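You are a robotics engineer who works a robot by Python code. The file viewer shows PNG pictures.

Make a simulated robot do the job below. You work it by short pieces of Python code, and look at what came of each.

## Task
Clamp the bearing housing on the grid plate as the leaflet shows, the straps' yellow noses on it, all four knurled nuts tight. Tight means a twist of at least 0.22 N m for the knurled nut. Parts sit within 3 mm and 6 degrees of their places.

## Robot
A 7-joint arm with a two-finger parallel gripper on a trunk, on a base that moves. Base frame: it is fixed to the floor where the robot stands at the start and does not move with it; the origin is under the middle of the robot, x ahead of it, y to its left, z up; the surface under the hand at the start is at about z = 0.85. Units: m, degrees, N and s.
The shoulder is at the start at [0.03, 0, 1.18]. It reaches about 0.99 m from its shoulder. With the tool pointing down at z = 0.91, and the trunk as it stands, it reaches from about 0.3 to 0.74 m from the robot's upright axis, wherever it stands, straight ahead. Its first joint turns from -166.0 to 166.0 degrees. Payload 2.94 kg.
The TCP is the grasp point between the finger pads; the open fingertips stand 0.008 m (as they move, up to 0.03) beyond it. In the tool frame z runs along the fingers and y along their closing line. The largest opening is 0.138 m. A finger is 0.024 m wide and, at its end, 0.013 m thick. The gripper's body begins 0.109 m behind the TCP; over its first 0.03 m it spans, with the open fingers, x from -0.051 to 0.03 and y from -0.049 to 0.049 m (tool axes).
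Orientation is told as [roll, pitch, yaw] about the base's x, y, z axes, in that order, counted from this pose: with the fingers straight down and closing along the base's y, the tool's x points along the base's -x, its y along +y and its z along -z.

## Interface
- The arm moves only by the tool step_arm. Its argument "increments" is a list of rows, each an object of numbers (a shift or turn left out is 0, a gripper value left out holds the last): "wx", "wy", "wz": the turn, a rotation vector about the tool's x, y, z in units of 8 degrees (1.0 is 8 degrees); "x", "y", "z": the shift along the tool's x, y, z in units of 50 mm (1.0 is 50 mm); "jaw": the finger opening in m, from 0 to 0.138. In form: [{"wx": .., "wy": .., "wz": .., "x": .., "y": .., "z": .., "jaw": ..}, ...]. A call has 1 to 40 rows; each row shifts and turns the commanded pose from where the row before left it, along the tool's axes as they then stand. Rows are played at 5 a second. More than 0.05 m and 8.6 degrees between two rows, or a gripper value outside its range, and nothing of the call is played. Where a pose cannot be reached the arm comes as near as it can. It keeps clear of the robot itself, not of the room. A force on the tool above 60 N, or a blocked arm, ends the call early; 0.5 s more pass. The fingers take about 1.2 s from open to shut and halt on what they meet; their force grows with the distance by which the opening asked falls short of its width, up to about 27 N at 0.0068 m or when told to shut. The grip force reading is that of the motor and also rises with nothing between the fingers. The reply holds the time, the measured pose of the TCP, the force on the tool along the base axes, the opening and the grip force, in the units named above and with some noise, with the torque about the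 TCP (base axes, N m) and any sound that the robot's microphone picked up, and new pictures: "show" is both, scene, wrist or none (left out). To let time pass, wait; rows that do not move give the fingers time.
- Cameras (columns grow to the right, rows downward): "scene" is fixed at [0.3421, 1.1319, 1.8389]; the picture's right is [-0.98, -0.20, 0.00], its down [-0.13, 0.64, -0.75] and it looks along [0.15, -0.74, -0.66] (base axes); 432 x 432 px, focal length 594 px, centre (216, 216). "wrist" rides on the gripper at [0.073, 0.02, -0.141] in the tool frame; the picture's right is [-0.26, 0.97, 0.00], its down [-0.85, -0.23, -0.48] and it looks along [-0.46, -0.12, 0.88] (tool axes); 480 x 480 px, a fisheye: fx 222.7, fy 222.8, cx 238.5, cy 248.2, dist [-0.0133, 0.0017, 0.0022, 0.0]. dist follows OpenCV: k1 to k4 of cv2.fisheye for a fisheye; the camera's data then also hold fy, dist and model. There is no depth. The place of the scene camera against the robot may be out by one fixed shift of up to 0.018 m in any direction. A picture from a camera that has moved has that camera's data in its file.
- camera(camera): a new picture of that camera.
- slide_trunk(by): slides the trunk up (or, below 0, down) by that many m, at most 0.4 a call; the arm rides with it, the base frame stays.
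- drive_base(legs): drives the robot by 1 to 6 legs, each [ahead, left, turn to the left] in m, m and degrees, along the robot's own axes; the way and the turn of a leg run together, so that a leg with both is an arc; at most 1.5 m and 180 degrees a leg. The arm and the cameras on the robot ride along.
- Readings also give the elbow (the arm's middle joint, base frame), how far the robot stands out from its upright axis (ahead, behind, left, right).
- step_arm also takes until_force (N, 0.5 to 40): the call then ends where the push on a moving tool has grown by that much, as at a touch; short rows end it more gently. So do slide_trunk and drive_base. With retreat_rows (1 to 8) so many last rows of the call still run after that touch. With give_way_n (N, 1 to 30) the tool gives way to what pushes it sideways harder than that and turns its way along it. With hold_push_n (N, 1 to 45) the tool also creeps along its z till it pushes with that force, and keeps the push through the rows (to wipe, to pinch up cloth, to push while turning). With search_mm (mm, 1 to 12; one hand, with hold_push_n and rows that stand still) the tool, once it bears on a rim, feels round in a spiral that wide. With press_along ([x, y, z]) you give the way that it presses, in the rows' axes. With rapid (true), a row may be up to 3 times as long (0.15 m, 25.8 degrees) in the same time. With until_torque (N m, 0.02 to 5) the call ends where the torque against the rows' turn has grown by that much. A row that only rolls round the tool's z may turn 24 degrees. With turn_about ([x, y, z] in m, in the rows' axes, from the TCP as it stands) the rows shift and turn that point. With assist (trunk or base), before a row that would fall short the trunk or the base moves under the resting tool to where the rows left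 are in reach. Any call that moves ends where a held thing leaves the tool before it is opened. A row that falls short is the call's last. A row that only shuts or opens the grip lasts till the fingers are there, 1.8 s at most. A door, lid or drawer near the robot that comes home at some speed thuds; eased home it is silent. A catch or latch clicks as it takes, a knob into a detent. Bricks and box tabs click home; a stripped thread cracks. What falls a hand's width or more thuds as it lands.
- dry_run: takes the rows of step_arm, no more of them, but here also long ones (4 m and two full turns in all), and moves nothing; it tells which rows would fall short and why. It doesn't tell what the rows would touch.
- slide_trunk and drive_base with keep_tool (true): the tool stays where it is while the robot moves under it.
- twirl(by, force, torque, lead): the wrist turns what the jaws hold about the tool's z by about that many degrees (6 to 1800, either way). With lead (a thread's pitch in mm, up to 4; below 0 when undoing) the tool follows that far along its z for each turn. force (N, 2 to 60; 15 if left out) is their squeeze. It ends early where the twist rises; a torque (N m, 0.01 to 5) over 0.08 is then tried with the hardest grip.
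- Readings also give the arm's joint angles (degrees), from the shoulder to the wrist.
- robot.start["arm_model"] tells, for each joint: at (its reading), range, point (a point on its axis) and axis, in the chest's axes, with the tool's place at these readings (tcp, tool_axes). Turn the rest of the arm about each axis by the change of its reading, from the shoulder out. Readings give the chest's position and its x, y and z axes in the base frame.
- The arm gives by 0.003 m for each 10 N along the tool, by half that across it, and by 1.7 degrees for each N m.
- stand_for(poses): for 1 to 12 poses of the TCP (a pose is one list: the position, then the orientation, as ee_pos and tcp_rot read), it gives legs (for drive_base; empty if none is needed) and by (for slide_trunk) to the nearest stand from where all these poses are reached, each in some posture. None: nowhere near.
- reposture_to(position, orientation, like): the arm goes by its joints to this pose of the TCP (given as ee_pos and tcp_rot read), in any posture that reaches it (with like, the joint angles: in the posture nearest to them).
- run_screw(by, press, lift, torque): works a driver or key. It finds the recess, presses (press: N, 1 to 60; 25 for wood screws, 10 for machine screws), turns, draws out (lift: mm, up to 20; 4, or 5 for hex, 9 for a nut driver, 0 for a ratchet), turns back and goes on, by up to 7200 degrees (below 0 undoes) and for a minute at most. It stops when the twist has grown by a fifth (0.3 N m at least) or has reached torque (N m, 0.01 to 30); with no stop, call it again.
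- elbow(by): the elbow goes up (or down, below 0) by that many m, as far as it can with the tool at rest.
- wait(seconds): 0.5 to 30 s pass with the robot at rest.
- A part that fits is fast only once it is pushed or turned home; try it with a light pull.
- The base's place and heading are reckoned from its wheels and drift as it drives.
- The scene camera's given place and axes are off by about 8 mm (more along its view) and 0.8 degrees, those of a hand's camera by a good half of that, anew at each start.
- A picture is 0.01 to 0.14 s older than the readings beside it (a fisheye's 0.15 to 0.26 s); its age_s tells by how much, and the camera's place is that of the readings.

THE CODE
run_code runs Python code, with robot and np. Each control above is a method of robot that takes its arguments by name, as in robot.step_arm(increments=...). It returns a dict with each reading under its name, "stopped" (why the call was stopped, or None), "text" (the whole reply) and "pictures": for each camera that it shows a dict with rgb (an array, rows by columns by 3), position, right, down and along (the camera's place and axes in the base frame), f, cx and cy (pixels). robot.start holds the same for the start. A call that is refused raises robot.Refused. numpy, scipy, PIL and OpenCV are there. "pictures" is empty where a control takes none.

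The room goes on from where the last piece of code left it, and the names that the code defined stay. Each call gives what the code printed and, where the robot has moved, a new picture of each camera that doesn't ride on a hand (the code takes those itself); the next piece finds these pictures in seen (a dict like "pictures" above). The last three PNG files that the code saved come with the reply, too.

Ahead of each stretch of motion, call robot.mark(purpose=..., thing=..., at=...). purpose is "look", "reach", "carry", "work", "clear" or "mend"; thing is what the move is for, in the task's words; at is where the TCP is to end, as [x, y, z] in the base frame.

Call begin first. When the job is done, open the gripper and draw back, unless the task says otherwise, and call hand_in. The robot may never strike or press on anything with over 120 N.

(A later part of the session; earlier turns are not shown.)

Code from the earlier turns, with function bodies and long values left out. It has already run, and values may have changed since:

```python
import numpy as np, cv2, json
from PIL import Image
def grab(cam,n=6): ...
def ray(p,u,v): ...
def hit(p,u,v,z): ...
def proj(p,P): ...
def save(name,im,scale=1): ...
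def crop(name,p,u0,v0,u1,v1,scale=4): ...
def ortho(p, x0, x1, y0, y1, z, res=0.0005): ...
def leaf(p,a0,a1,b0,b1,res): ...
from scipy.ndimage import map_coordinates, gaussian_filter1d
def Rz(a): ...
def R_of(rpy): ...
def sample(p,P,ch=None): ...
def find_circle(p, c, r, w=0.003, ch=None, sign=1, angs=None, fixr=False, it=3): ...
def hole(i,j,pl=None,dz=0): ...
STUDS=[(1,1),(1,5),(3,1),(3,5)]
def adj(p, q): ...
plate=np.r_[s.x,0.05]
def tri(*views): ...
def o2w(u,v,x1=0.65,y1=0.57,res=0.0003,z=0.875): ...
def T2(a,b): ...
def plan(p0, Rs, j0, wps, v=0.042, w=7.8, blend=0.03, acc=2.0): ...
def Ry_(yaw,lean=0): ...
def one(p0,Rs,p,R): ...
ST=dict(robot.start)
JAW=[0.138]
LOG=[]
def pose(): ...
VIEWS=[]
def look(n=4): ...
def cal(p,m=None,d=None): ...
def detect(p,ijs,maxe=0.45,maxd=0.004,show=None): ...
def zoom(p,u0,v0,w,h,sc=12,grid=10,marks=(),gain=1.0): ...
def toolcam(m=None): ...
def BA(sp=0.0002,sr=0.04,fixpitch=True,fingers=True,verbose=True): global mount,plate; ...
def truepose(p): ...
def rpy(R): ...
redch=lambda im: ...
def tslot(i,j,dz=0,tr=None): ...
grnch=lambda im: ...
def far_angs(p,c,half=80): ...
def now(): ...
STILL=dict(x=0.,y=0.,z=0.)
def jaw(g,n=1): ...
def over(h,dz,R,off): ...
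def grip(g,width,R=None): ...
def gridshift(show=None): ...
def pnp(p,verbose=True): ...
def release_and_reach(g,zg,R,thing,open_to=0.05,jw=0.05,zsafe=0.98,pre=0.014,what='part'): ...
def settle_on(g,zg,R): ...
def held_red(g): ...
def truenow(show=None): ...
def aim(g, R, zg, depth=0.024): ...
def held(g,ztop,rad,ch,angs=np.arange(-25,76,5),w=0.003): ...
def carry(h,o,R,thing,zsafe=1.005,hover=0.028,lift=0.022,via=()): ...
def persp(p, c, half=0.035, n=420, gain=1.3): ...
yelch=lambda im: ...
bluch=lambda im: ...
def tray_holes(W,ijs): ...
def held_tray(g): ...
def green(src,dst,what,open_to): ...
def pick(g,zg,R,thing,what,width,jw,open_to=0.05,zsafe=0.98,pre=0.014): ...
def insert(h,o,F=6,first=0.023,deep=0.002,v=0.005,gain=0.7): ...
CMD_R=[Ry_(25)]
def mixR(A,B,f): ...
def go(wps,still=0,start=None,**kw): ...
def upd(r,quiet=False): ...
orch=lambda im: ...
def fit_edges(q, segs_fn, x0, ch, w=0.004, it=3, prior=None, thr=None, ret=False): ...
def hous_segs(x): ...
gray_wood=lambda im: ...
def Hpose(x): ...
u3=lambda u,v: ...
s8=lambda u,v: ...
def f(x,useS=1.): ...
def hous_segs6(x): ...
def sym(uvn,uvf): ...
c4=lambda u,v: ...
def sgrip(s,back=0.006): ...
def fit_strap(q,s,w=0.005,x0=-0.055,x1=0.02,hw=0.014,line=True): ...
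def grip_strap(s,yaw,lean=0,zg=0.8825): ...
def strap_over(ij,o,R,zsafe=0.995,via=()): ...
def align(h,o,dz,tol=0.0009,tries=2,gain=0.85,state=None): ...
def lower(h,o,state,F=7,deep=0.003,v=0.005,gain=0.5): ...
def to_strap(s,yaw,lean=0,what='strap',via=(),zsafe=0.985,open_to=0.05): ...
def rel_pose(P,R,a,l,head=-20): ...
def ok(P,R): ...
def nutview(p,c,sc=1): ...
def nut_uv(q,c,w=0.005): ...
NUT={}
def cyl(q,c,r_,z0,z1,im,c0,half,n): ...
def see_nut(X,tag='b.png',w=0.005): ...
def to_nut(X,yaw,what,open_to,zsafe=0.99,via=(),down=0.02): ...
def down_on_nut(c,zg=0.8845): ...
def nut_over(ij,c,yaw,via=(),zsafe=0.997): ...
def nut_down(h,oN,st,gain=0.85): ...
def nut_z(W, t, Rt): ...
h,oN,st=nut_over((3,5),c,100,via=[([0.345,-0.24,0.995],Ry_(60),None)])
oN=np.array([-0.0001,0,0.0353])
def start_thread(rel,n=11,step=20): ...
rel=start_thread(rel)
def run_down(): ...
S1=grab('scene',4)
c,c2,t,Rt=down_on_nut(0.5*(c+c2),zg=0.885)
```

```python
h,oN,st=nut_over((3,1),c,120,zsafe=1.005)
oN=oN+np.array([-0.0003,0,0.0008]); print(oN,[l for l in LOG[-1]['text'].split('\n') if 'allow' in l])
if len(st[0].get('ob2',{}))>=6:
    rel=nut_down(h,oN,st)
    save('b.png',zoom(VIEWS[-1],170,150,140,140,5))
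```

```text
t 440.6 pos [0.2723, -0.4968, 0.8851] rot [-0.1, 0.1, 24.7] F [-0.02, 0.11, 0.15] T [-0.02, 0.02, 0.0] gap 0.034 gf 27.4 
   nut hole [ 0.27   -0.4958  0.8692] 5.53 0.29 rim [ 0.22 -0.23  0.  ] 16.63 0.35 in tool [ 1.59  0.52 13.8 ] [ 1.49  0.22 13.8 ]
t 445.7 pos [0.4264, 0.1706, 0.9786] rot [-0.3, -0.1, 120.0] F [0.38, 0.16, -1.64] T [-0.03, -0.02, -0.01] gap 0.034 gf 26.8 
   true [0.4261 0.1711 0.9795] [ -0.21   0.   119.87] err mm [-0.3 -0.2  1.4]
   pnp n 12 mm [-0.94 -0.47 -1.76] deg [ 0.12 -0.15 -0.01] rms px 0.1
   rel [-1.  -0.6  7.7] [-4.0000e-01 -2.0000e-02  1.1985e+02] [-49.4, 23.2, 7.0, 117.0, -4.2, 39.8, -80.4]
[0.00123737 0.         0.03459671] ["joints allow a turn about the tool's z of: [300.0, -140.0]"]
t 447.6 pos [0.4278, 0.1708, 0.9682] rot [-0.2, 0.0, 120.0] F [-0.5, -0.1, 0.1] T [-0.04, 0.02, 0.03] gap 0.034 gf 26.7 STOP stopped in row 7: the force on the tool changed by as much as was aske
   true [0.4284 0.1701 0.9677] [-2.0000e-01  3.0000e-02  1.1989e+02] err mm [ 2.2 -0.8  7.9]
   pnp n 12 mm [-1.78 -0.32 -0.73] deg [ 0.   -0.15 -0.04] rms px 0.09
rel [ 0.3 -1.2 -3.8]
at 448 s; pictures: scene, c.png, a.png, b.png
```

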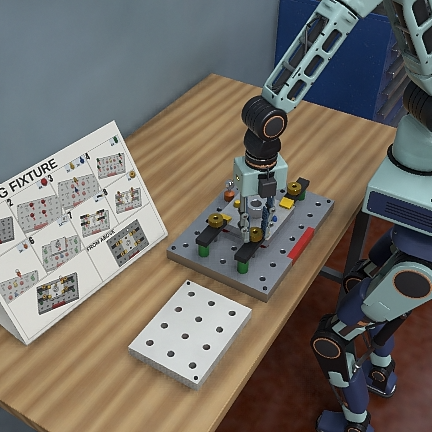

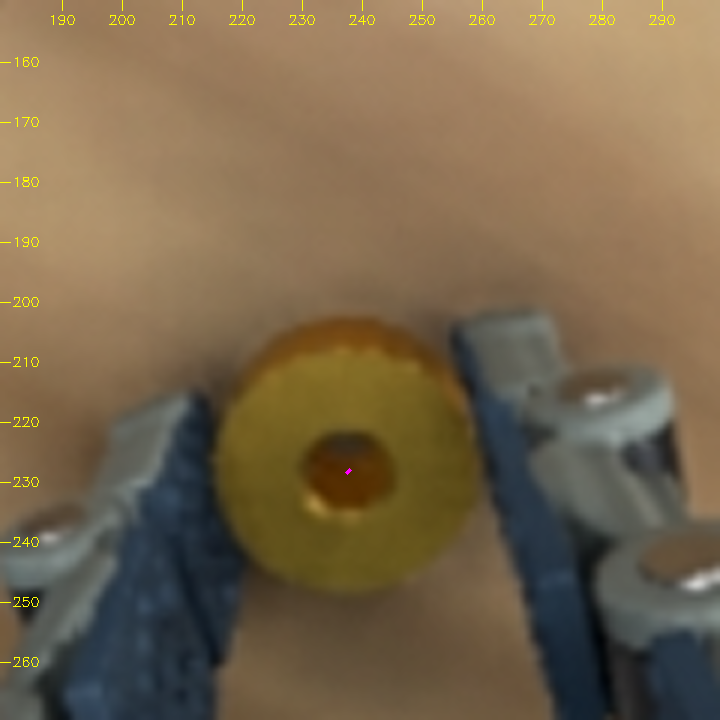

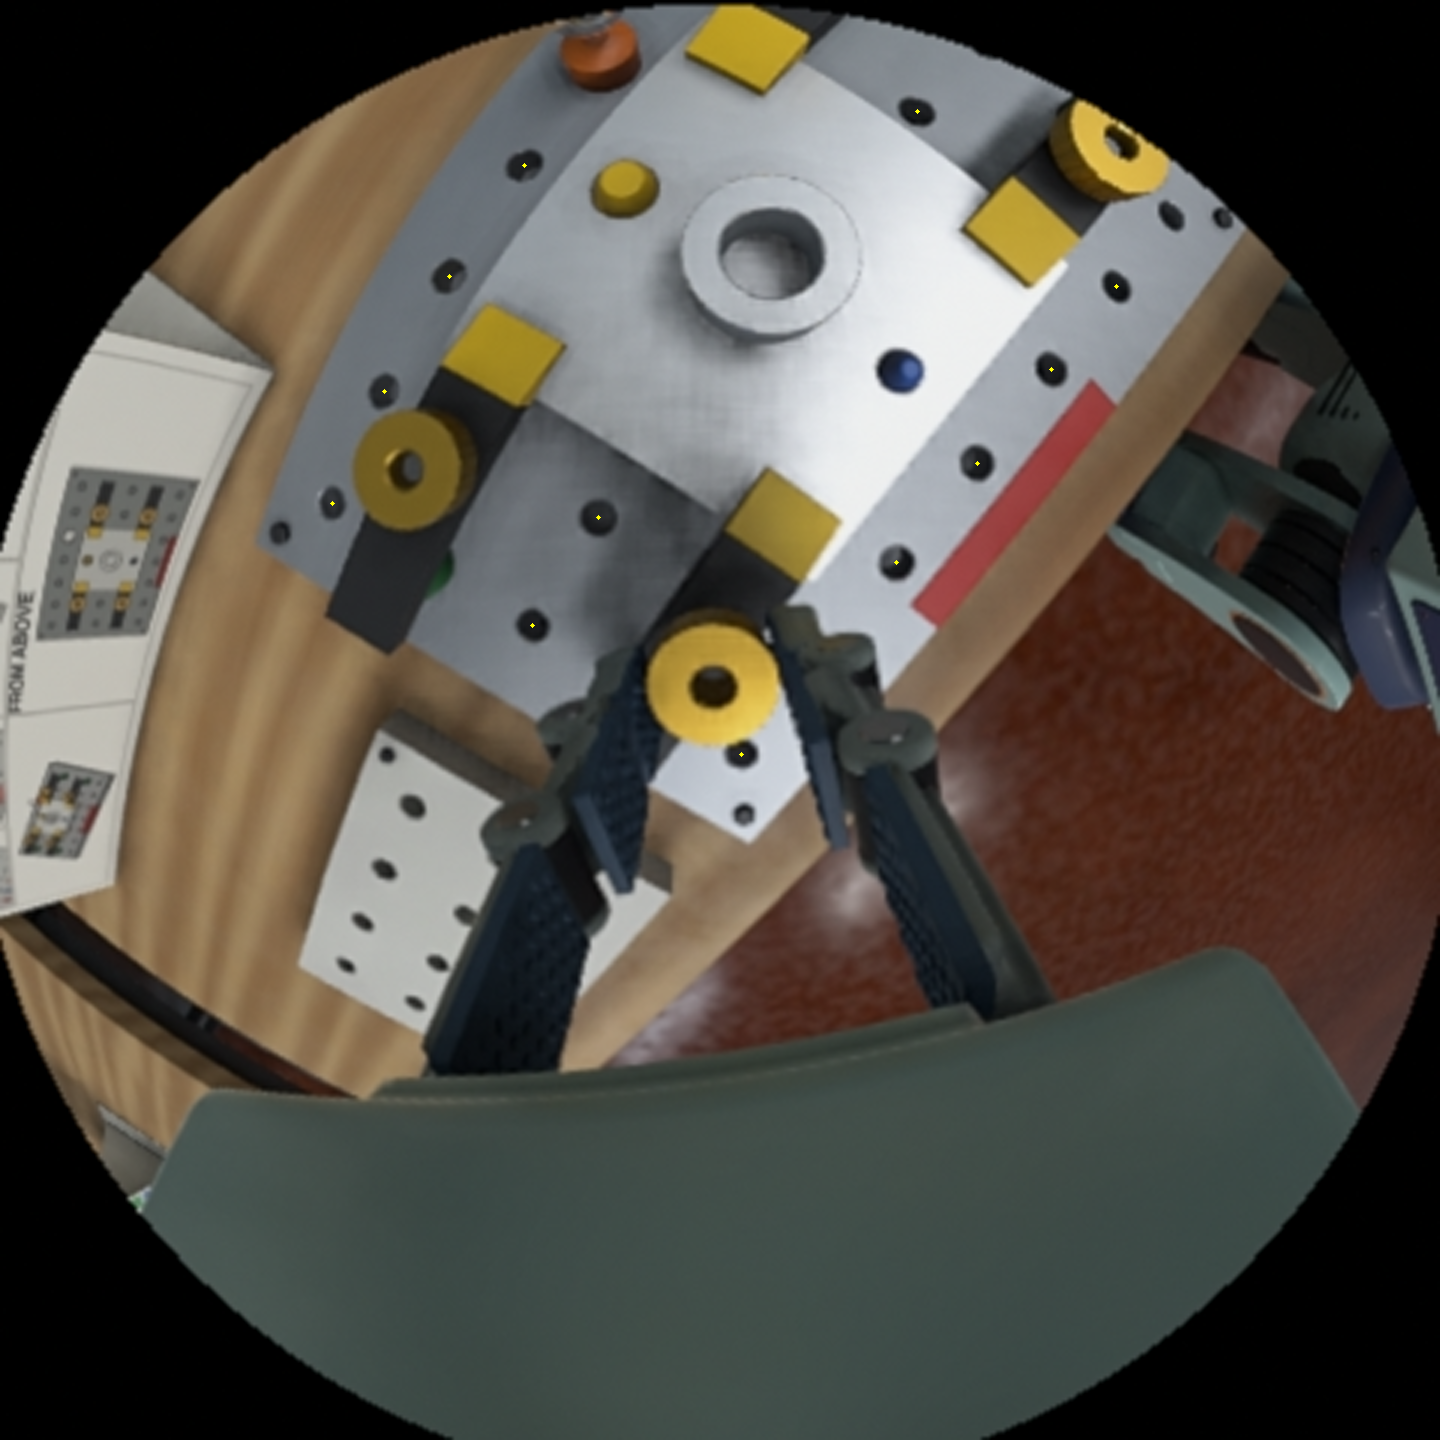

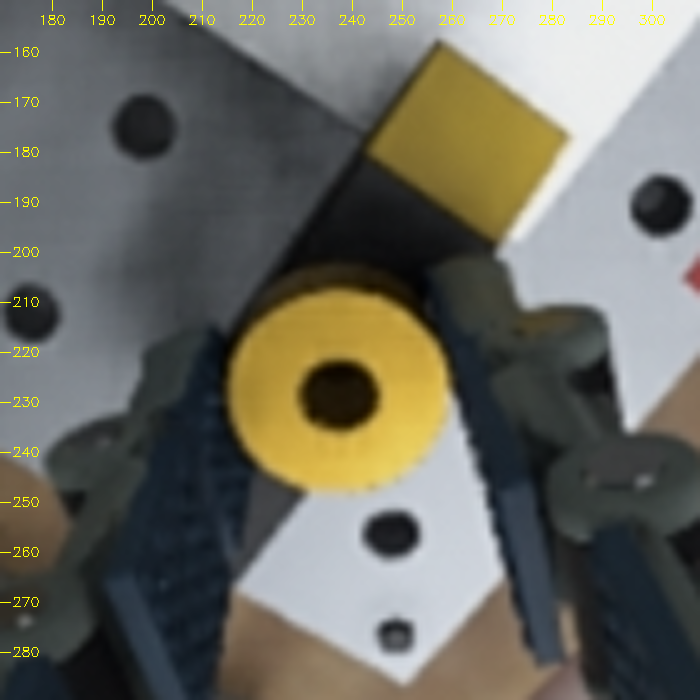

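```python
robot.mark(purpose='work',thing='knurled nut',at=[round(float(a),3) for a in hole(3,1,dz=0.0495+0.0353)])
rel=start_thread(np.zeros(3)); Image.open('a.png').save('c.png')
if rel[2]<-0.003 and not ST['stopped']:
    r=run_down()
    S1=grab('scene',4); crop('b.png',S1,215,200,295,280,10)
```

```text
t 450.8 pos [0.4274, 0.1699, 0.9676] rot [0.0, -0.1, -100.3] F [-0.34, -1.69, 3.45] T [0.02, 0.0, 0.03] gap 0.034 gf 26.7 
   pnp n 7 mm [ 0.34  0.76 -1.17] deg [-0.01 -0.05  0.1 ] rms px 0.08
   tcp rel [ 0.3 -0.2 29.9] nut rel [ 0.5  0.9 -4.7] [   0.    -0.2 -100.1] [-88.5, 30.6, -40.3, 116.8, 28.7, 42.9, 111.1]
t 516.3 pos [0.4293, 0.1691, 0.9621] rot [-0.6, -0.2, -160.6] F [-0.09, -0.03, -0.05] T [0.03, 0.01, -0.02] gap 0.0513 gf 0.0 
   > fingers rolled: 1140.0
   > strokes: 7
   pnp n 13 mm [ 0.85 -0.27 -0.81] deg [ 0.04  0.02 -0.06] rms px 0.12
   tcp rel [ 1.4 -0.4 25.1] [  -0.8   -0.2 -160.7] [-84.4, 29.9, -35.9, 116.9, 27.4, 41.5, 172.2]
   nut top over stud top mm 8.8 [-0.2 -0. ] in tool [-1.5 -0.5 17. ]
t 538.1 pos [0.4288, 0.1692, 0.9612] rot [-0.1, 0.8, -59.2] F [-0.06, 0.18, 0.07] T [-0.08, 0.01, 0.01] gap 0.0514 gf 0.1 STOP the twist at the wrist rose to the torque asked for
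   > fingers rolled: 111.0
   > strokes: 3
   > stopped: the twist at the wrist rose to the torque asked for
   pnp n 7 mm [-0.73  0.18 -0.39] deg [-0.03 -0.41 -0.08] rms px 0.11
   tcp rel [-0.  -0.4 24.7] [  0.2   0.6 -59.2] [-62.8, 25.6, -9.8, 117.1, 8.2, 37.9, 87.1]
   nut top over stud top mm 9.5 [ 0.5 -0. ] in tool [-0.5 -0.4 17. ]
at 538 s; pictures: scene, c.png, a.png, b.png
```

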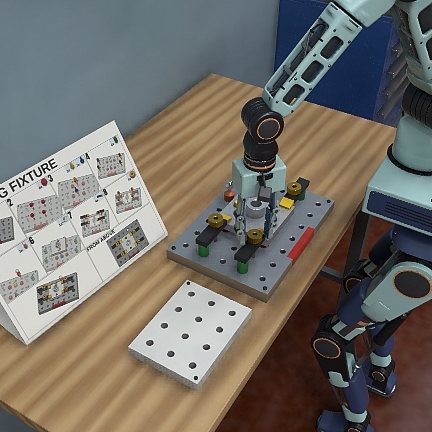

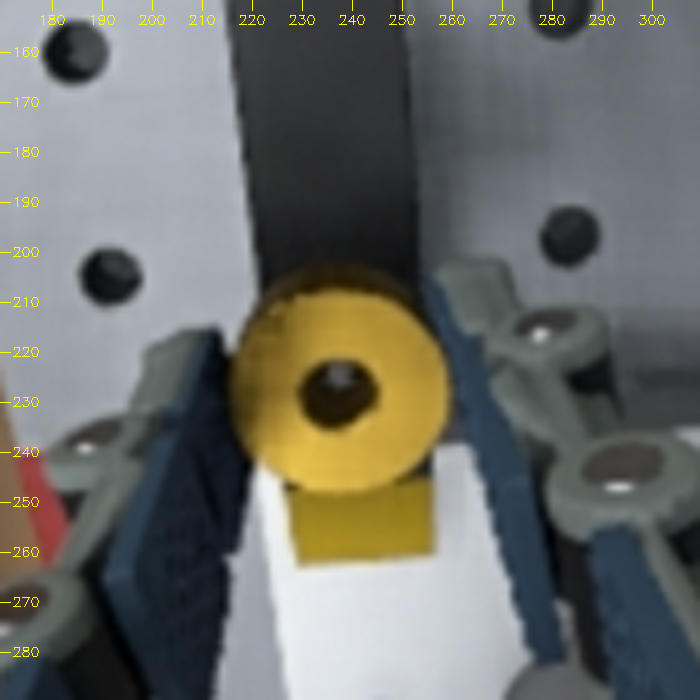

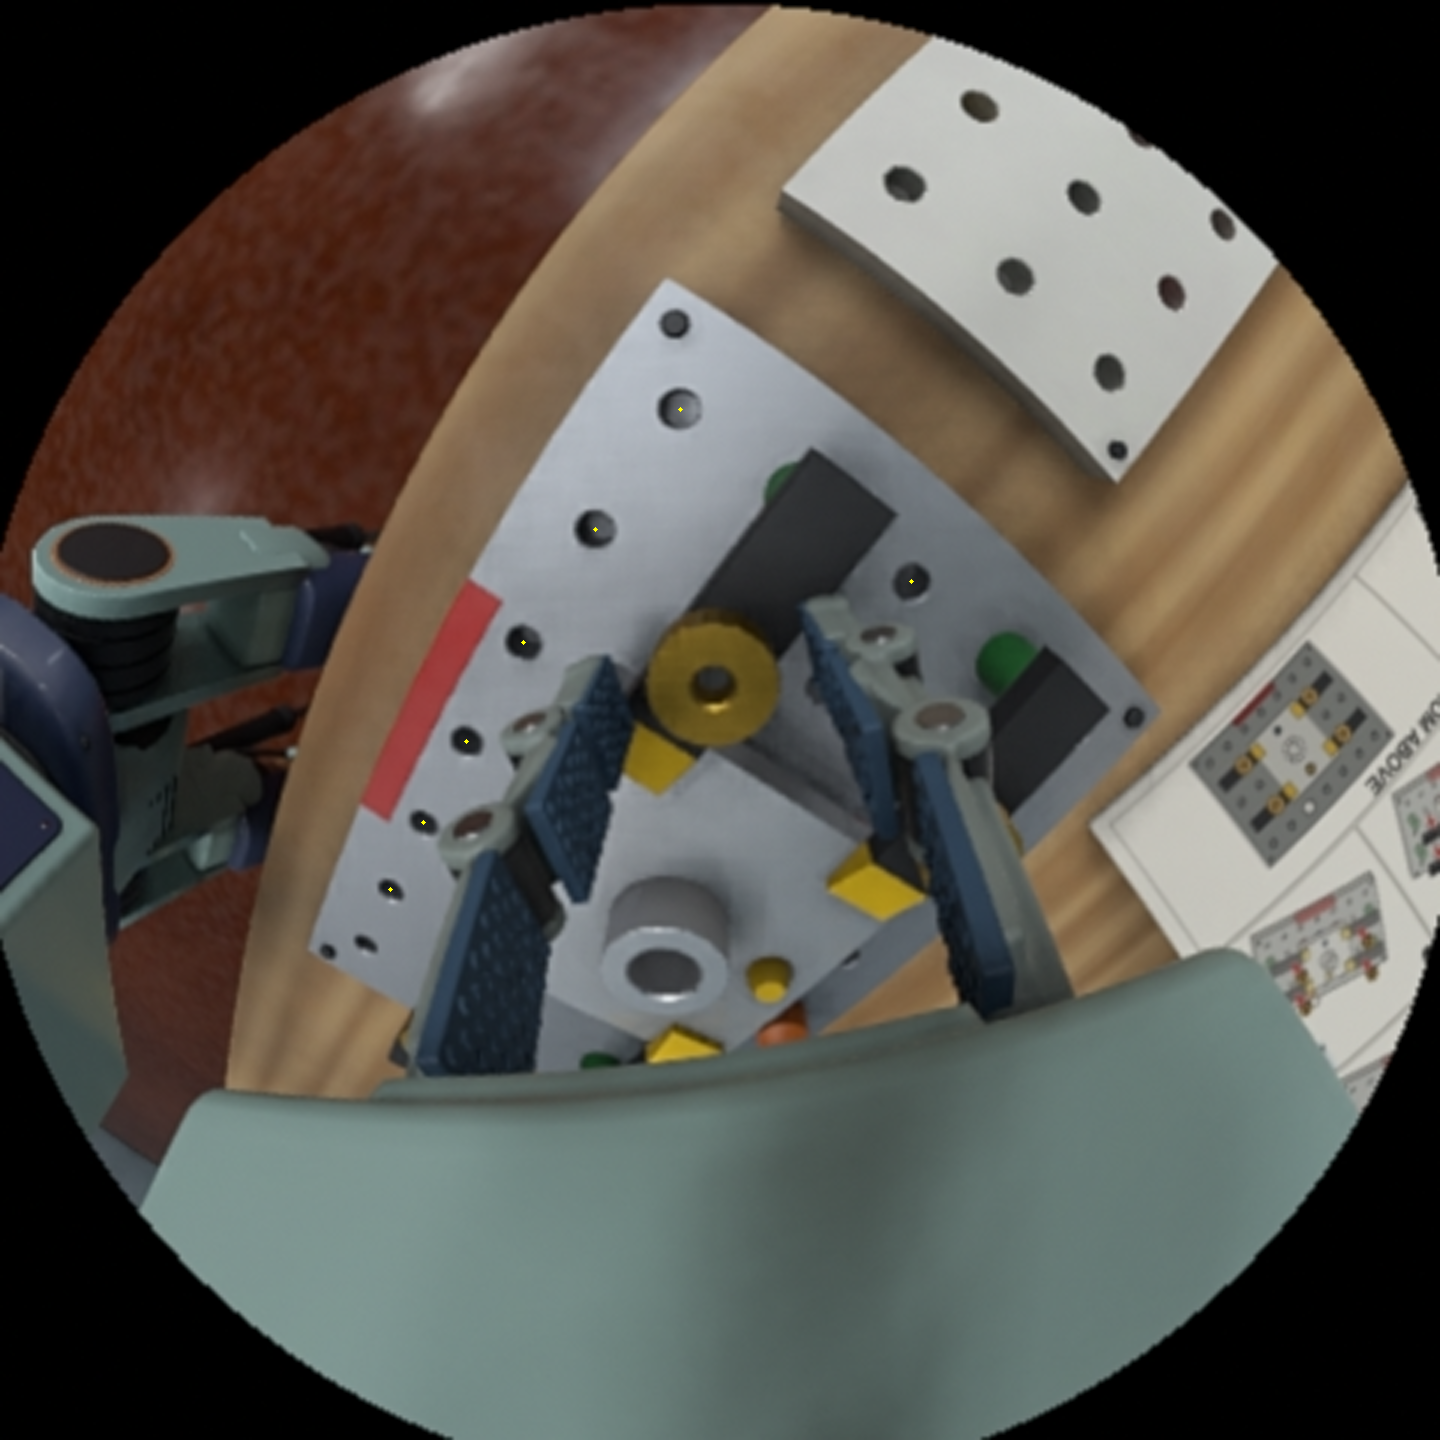

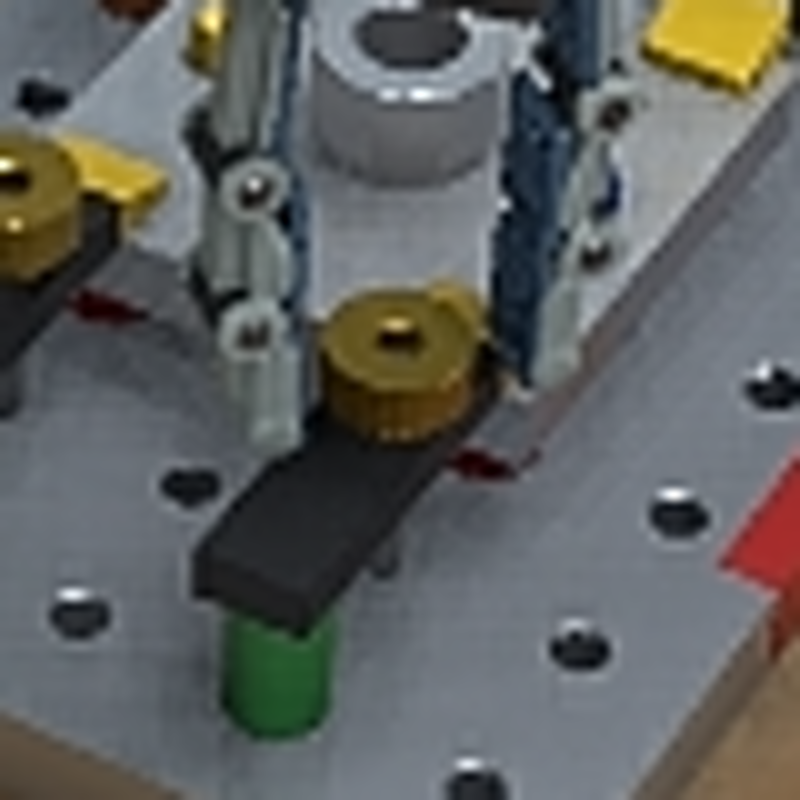

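```python
c,c2,t,Rt=to_nut(NUT['B'],35,'knurled nut',None,zsafe=1.003)
c,c2,t,Rt=down_on_nut(0.5*(c+c2),zg=0.885)
```

```text
t 542.5 pos [0.4402, -0.2926, 0.9133] rot [0.2, 0.1, 34.7] F [0.42, 0.38, -0.19] T [-0.02, 0.0, 0.02] gap 0.0566 gf 0.1 
   true [ 0.4404 -0.2911  0.9128] [ 0.24  0.13 34.88] err mm [-1.9  1.5  0.8]
   nut hole [ 0.4426 -0.2913  0.8687] 5.5 0.26 rim [ 0.54 -0.22  0.  ] 16.42 0.18 in tool [-1.78 -1.64 44.07] [-2.1  -2.13 44.07]
t 544.0 pos [0.4433, -0.2921, 0.8848] rot [0.3, 0.1, 34.7] F [-0.2, -0.06, 0.17] T [0.0, 0.0, -0.03] gap 0.0566 gf 0.0 
   true [ 0.443  -0.2933  0.8843] [ 0.29  0.16 34.73] err mm [ 0.4 -1.9 -0.7]
   nut hole [ 0.4429 -0.2929  0.8687] 5.4 0.17 rim [ 0.41 -0.15  0.  ] 16.57 0.18 in tool [-0.19  0.34 15.63] [-4.400e-01 -1.000e-02  1.563e+01]
at 544 s; pictures: scene, b.png
```

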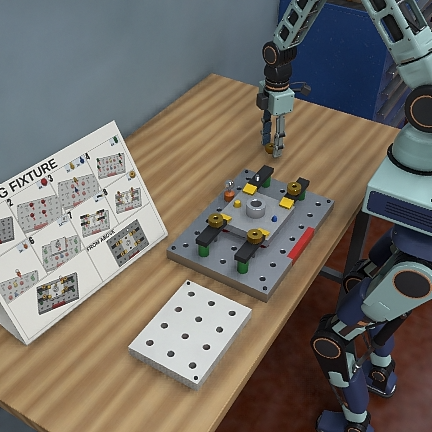

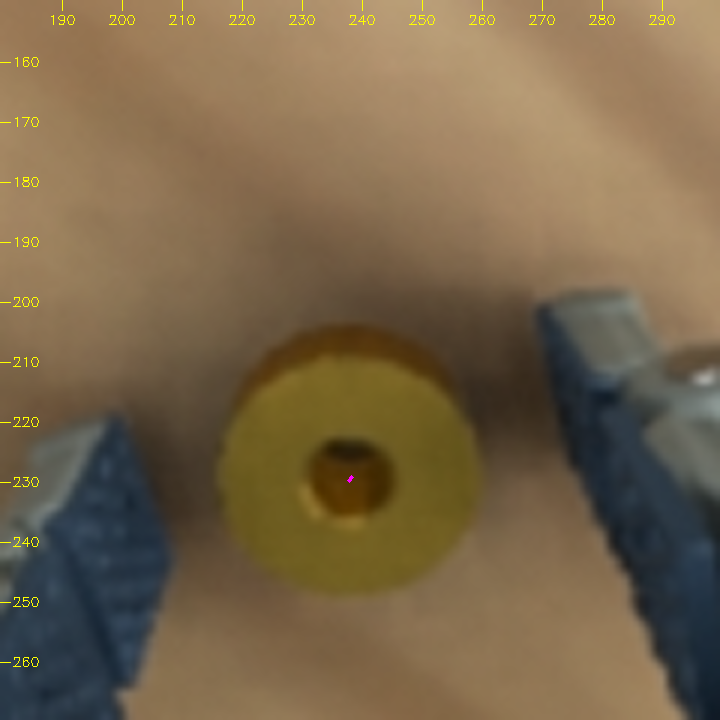

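```python
h,oN,st=nut_over((1,5),c,95,zsafe=0.995)
print(oN,[l for l in LOG[-1]['text'].split('\n') if 'allow' in l])
if len(st[0].get('ob2',{}))>=6:
    rel=nut_down(h,oN,st)
    save('b.png',zoom(VIEWS[-1],170,150,140,140,5))
```

```text
t 545.0 pos [0.4434, -0.2921, 0.8849] rot [0.3, 0.1, 34.7] F [-0.17, 0.02, -0.15] T [0.01, 0.02, 0.01] gap 0.0339 gf 26.7 
   nut hole [ 0.4428 -0.293   0.8687] 5.47 0.31 rim [-0.04 -0.19  0.  ] 16.77 0.26 in tool [ 0.07  0.31 15.74] [ 0.22  0.18 15.74]
t 548.3 pos [0.4543, -0.0526, 0.9817] rot [0.4, 0.1, 94.8] F [0.26, 0.37, -1.56] T [0.0, 0.0, 0.0] gap 0.0339 gf 26.7 
   true [ 0.4535 -0.0513  0.9808] [ 0.33  0.16 94.8 ] err mm [0.8 0.7 0.8]
   pnp n 6 mm [-1.06 -1.12 -1.38] deg [ 0.04 -0.35 -0.03] rms px 0.09
   rel [-0.3 -0.5  7.4] [-2.000e-02  1.500e-01  9.477e+01] [-14.9, 17.5, 9.6, 126.2, -5.0, 37.1, -86.2]
[0.00014648 0.         0.03573934] ["joints allow a turn about the tool's z of: [320.0, -140.0]"]
t 550.0 pos [0.4543, -0.0519, 0.9738] rot [0.4, 0.3, 94.7] F [0.5, -2.6, -1.1] T [-0.07, -0.05, -0.06] gap 0.0339 gf 26.6 STOP stopped in row 6: the force on the tool changed by as much as was aske
   true [ 0.4534 -0.0502  0.9737] [ 0.47  0.25 94.7 ] err mm [ 0.7  1.8 12.7]
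   few holes 4
rel [0.4 1.6 1.7]
at 550 s; pictures: scene, c.png, a.png, b.png
```

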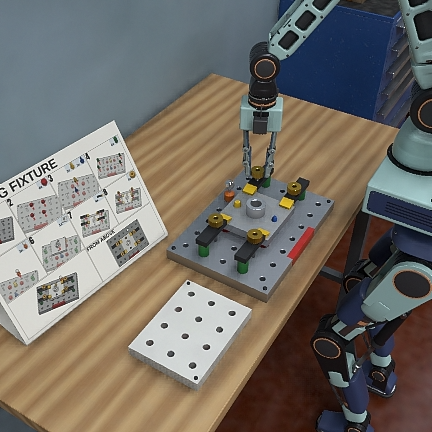

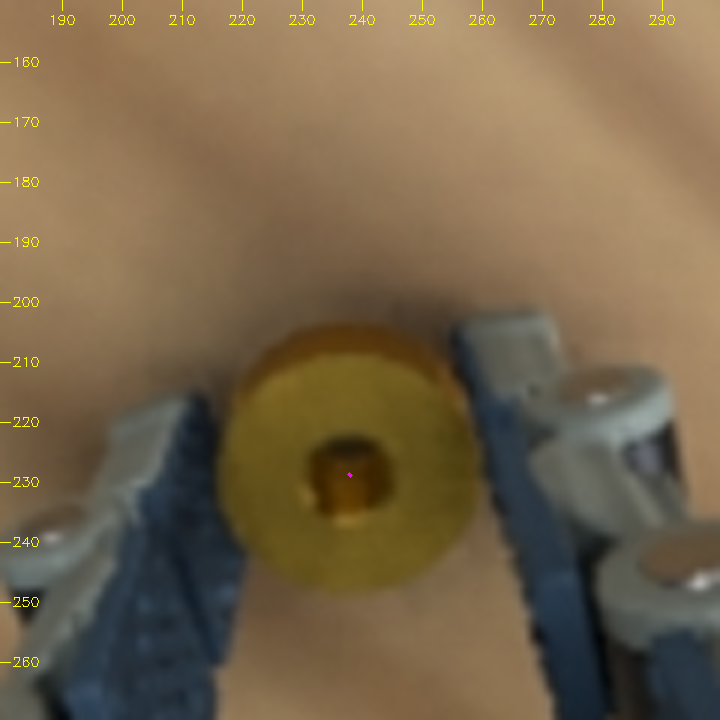

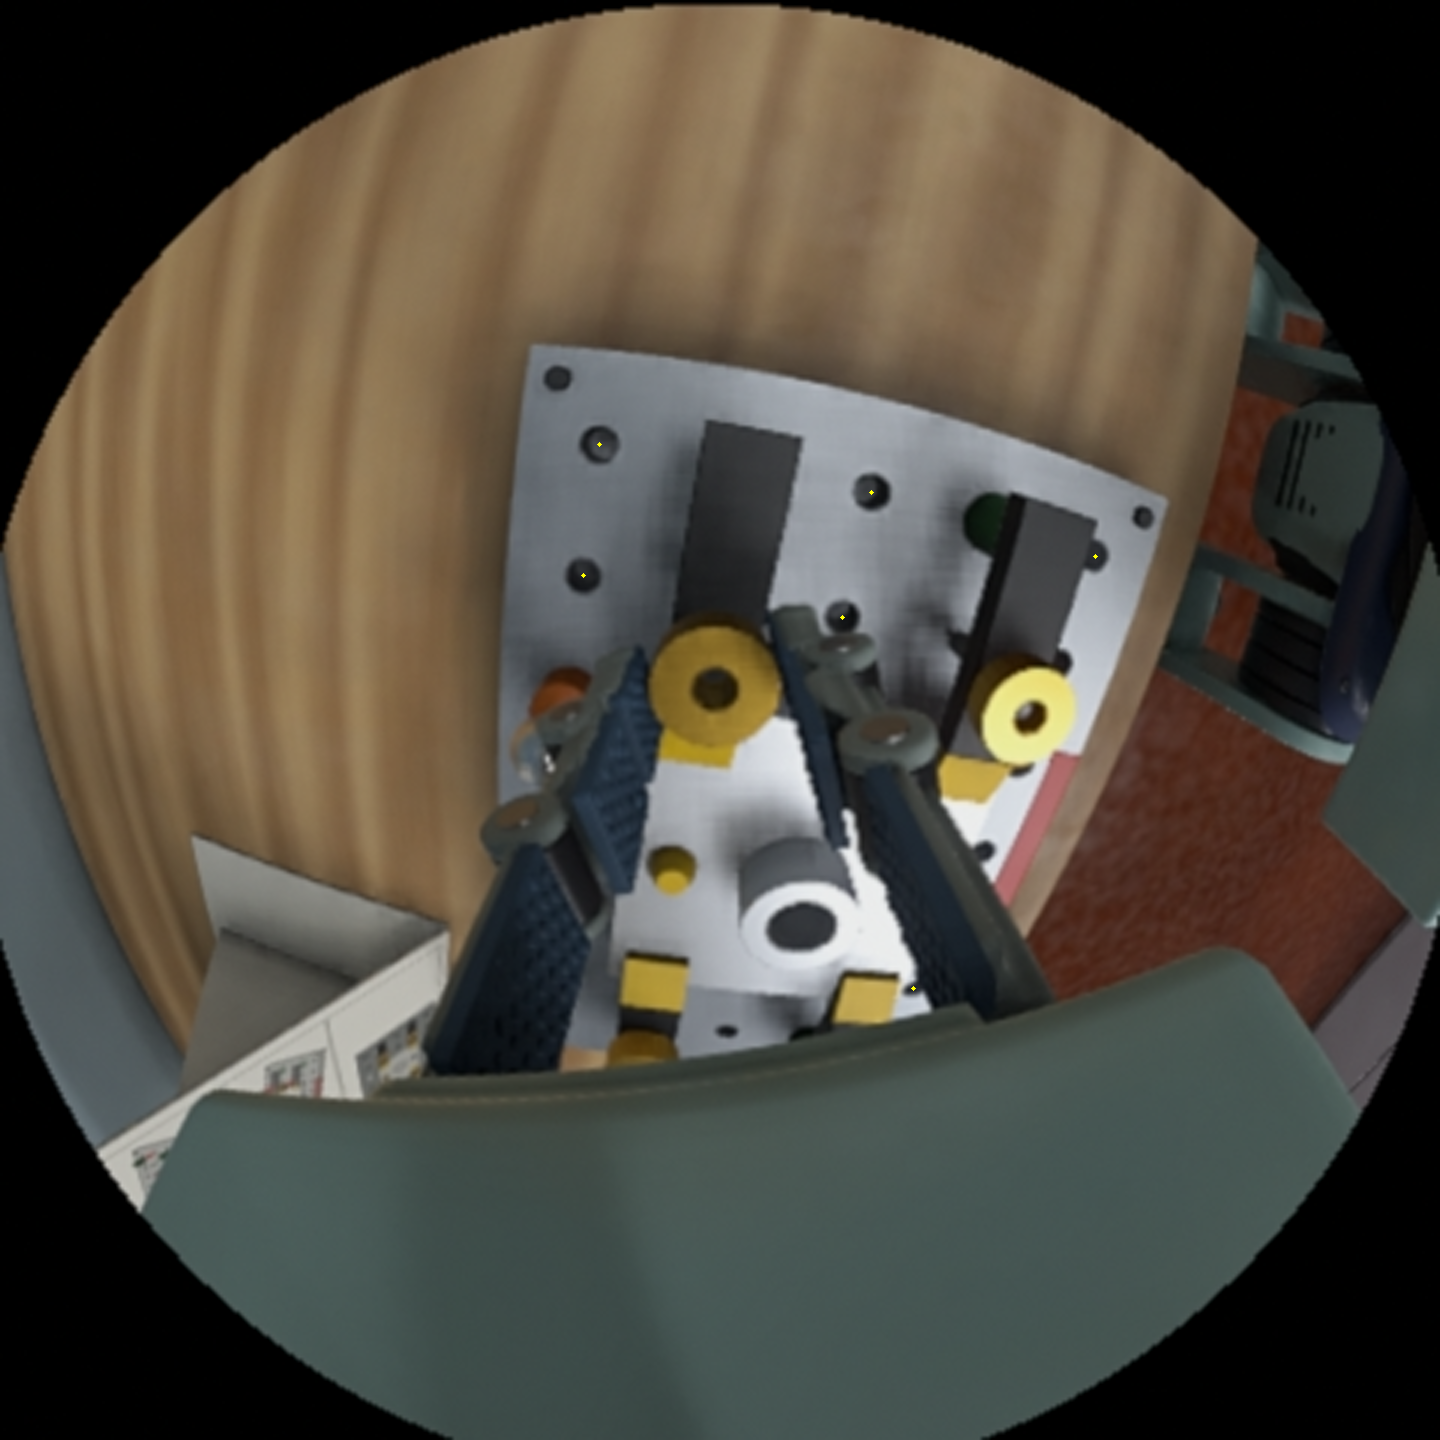

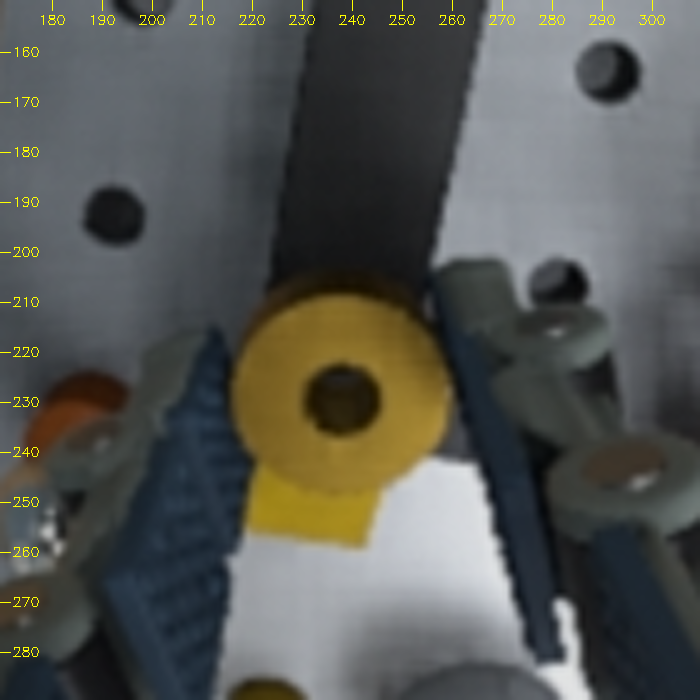

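```python
W=VIEWS[-1]; detect(W,[(0,5),(0,6),(2,5),(2,6)]); d=pnp(W); t,Rt=truepose(W); rel=t+d[:3]+Rt@oN-h; W['obs']={}; print(np.round(rel*1e3,1))
robot.mark(purpose='work',thing='knurled nut',at=[round(float(a),3) for a in hole(1,5,dz=0.0495+0.0357)])
rel=start_thread(np.array([rel[0],max(rel[1],0.001),0])); Image.open('a.png').save('c.png')
```

```text
pnp n 3 mm [-0.01 -1.61 -0.83] deg [-0.18  0.18 -0.01] rms px 0.1
[0.4 0.  0.9]
t 553.3 pos [0.4535, -0.0526, 0.9686] rot [-0.1, -0.2, -125.4] F [-0.02, -3.26, 3.33] T [-0.08, 0.06, 0.02] gap 0.0339 gf 26.9 
   pnp n 6 mm [-0.12  1.13 -0.07] deg [ 0.   -0.24  0.21] rms px 0.12
   tcp rel [ 0.1  0.2 30.7] nut rel [ 0.3  0.3 -5. ] [ 1.000e-01  1.000e-01 -1.252e+02] [-55.9, 22.6, -36.7, 127.0, 22.3, 36.9, 108.9]
at 553 s; pictures: scene, a.png, c.png
```

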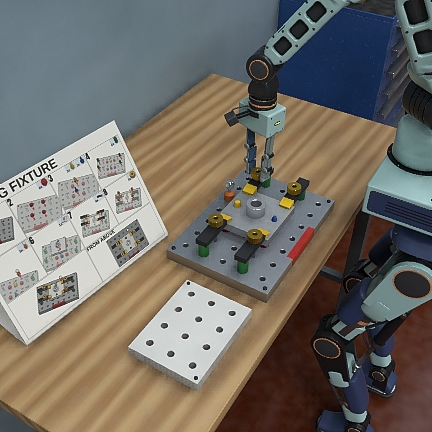

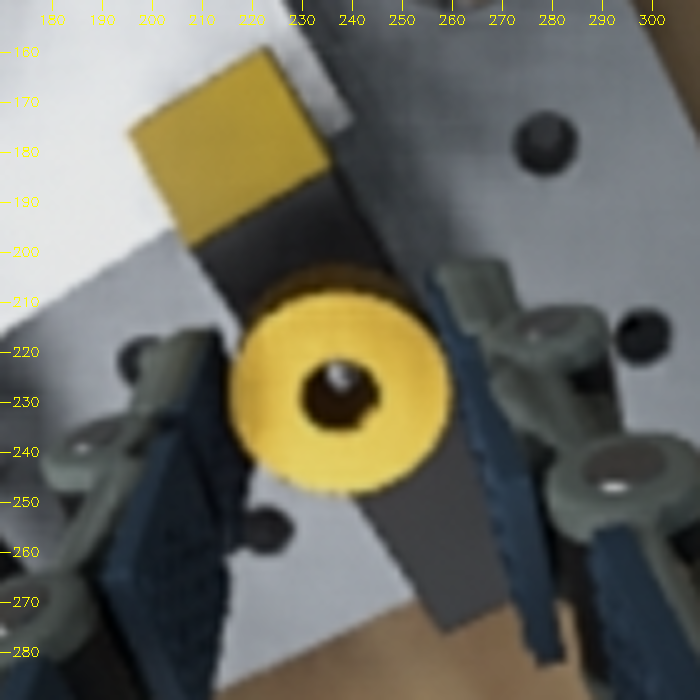

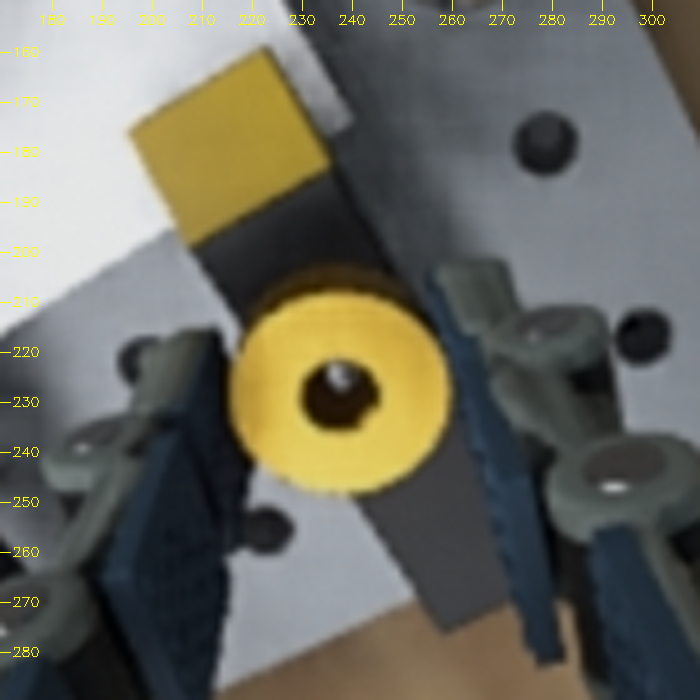

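```python
r=run_down()
S1=grab('scene',4); crop('b.png',S1,215,145,305,235,10)
```

```text
t 620.6 pos [0.453, -0.0525, 0.963] rot [-0.2, 0.0, 153.9] F [0.06, -0.14, -0.02] T [0.0, 0.01, 0.0] gap 0.0513 gf 0.1 
   > fingers rolled: 1160.0
   > strokes: 7
   pnp n 8 mm [ 0.29 -0.15 -1.92] deg [-0.08 -0.16 -0.16] rms px 0.11
   tcp rel [-0.1 -0.4 25.2] [ -0.2   0.2 153.8] [-72.7, 31.8, -58.0, 127.4, 41.8, 42.4, 172.2]
   nut top over stud top mm 10.1 [-0.2 -0. ] in tool [-1.  -0.4 17. ]
t 641.6 pos [0.4531, -0.0525, 0.963] rot [0.0, -0.2, -84.7] F [0.07, 0.08, 0.17] T [0.0, 0.03, -0.02] gap 0.0511 gf 0.0 STOP the twist at the wrist rose to the torque asked for
   > fingers rolled: 110.0
   > strokes: 3
   > stopped: the twist at the wrist rose to the torque asked for
   pnp n 7 mm [ 0.96  1.37 -0.4 ] deg [ 0.01 -0.2  -0.09] rms px 0.04
   tcp rel [ 0.1  0.4 25.4] [  0.1  -0.2 -84.8] [-46.7, 21.2, -26.0, 127.2, 15.9, 34.6, 74.2]
   nut top over stud top mm 9.1 [ 0.3 -0. ] in tool [-0.6 -0.5 17. ]
at 642 s; pictures: scene, a.png, b.png
```

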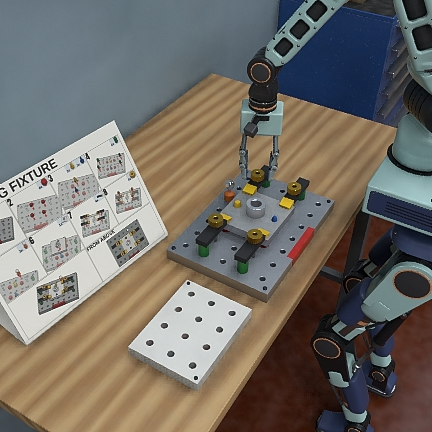

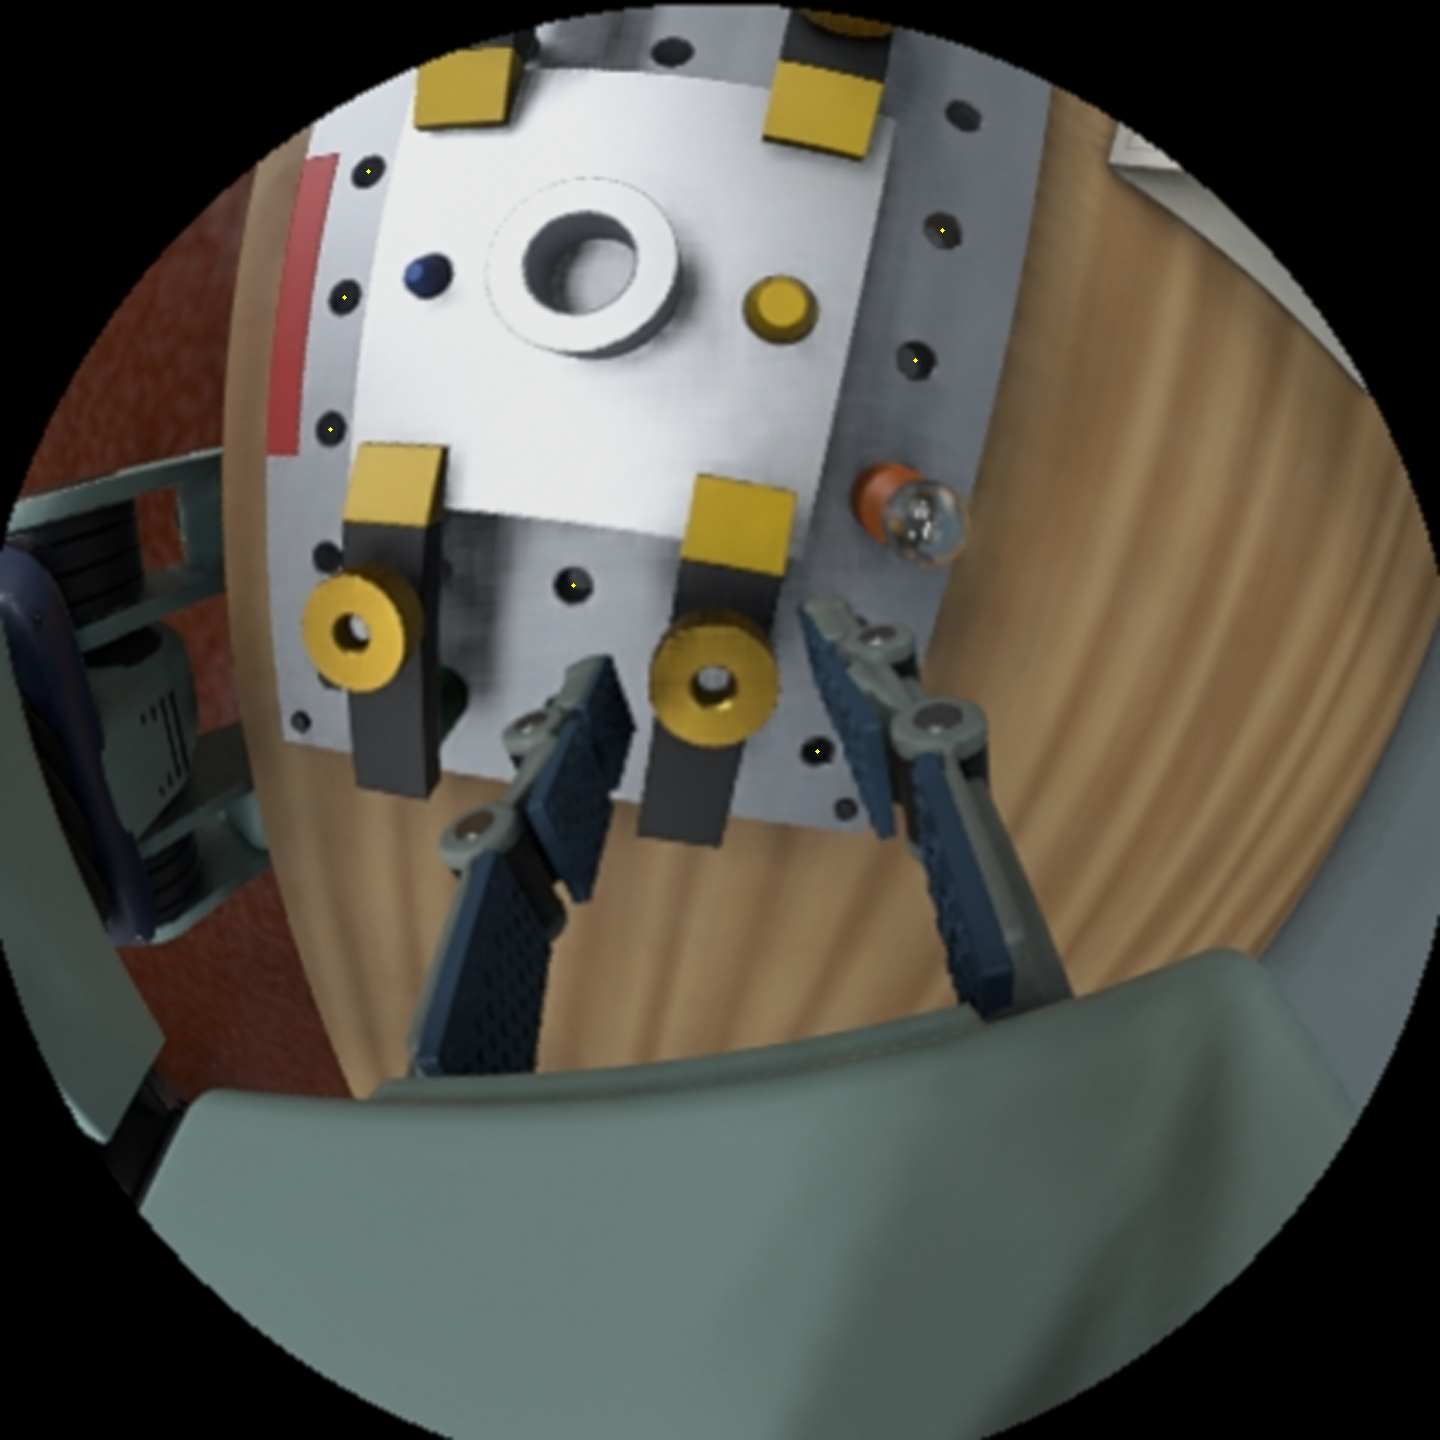

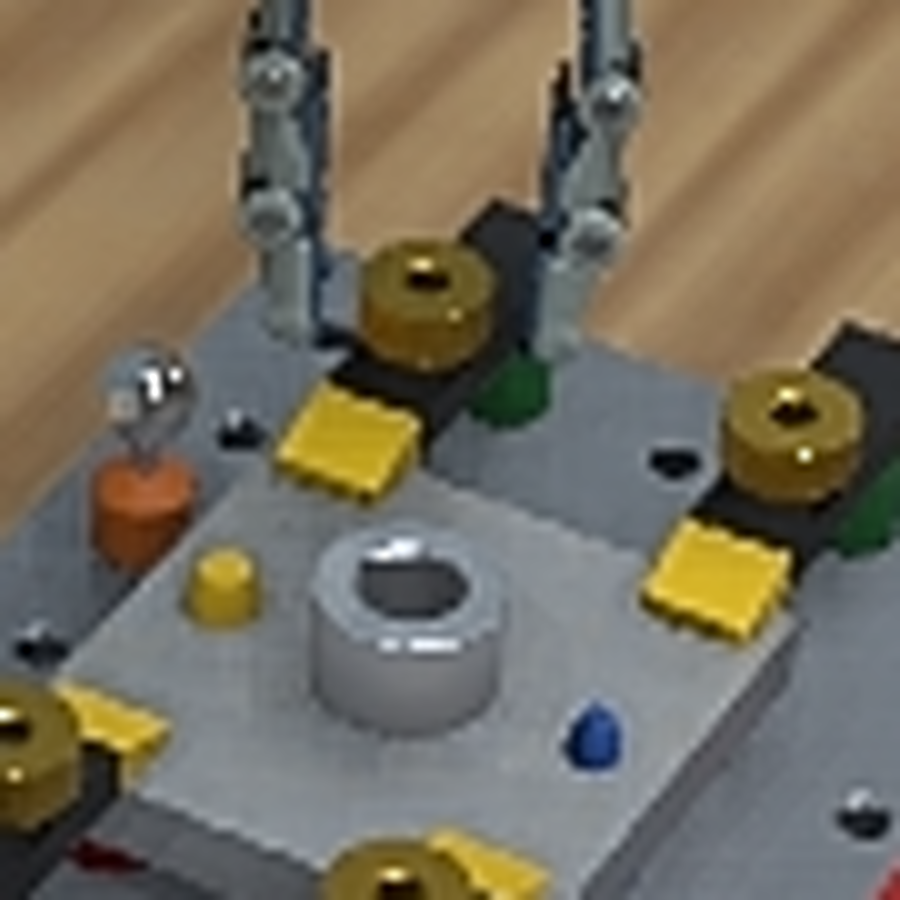

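```python
t,Rt=now()
robot.mark(purpose='clear',thing='knurled nut',at=[0.445,-0.06,1.11])
go([([t[0],t[1],1.01],None,None,0.7),([0.445,-0.06,1.11],None,0.138)],still=3)
W,t,Rt=truenow(); q=cal(W,None,W['d'])
def plate_view(q,dz,res=0.0003):
    A,B=np.meshgrid(np.arange(0.2,-0.2,-res),np.arange(0.15,-0.15,-res))
    P=np.array([plate[0],plate[1],plate[2]+dz])+np.stack([B,A,0*A],-1)@Rz(plate[3]).T
    uv=proj(q,P).astype(np.float32); im=np.clip(cv2.remap(q['rgb'].astype(np.float32),uv[...,0],uv[...,1],cv2.INTER_CUBIC)*1.3,0,255).astype(np.uint8)
    px=lambda a,b:(int(round((0.2-a)/res)),int(round((0.15-b)/res)))
    for sa in(1,-1):
        for sb in(1,-1):
            cv2.rectangle(im,px(sa*0.073,sb*0.05-0.014),px(sa*0.1625,sb*0.05+0.014),(0,255,255),1)
    return im
save('a.png',plate_view(q,0.0495))
for ij in STUDS:
    c0=hole(*ij,dz=0.0495); yaw0=plate[3]+(-90 if ij[1]==1 else 90); Rs_=Rz(yaw0); cam=Rs_.T@(q['position']-c0); sg=-np.sign(cam[1])
    xs=np.r_[np.linspace(-0.058,-0.028,10),np.linspace(0.022,0.026,3)]; ss=np.linspace(-0.005,0.005,51)
    P=c0+np.stack([xs[:,None]+0*ss,sg*(0.014+ss)+0*xs[:,None],0*xs[:,None]*ss],-1)@Rs_.T
    I=sample(q,P); ye=sg*ss[np.gradient(gaussian_filter1d(I,2,axis=1),axis=1)[:,1:-1].argmax(1)+1]
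    print(ij,'side offsets mm, heel to nose',np.round(ye*1e3,1))
x5=fit_edges(q,hous_segs6,np.r_[hole(2,3,dz=0.036),plate[3],0,0],None,w=0.003,prior=lambda z:np.r_[z[4:]/0.5,(z[2]-0.91)/0.002]); print('housing',np.round((x5[:3]-hole(2,3,dz=0.036))*1e3,1),round(x5[3]-plate[3],2),np.round(x5[4:],2))
S1=grab('scene',6); crop('b.png',S1,160,150,340,310,7)
```

```text
t 643.5 pos [0.4463, -0.061, 1.1097] rot [-0.1, -0.2, -84.8] F [-0.33, -0.11, 0.06] T [0.04, 0.01, 0.02] gap 0.1382 gf 0.1 
   true [ 0.445  -0.0613  1.1092] [ 2.000e-02 -2.000e-01 -8.472e+01] err mm [ 0.  -1.3 -0.8]
   pnp n 16 mm [0.56 1.58 0.77] deg [-0.07 -0.02 -0.15] rms px 0.07
(1, 1) side offsets mm, heel to nose [-0.4 -0.4 -0.8 -0.4 -0.2 -0.4 -0.4 -0.2 -0.8 -0.2  0.   0.   2.6]
(1, 5) side offsets mm, heel to nose [ 0.4 -0.6 -0.   0.4 -0.4  0.2  0.4 -0.6 -0.4 -0.8 -1.2 -1.2 -3.4]
(3, 1) side offsets mm, heel to nose [1.  1.2 1.4 1.2 1.  1.  1.  1.  1.4 0.8 1.4 1.  1. ]
(3, 5) side offsets mm, heel to nose [ 0.  -0.4 -0.2  0.   0.  -0.2 -0.2 -0.4 -0.4 -0.2 -0.2 -0.2  0. ]
   edges 70 inliers 67 rms mm 0.22
housing [ 0.4 -0.6  1.6] -0.27 [0.56 0.17]
at 644 s; pictures: scene, a.png, b.png
```

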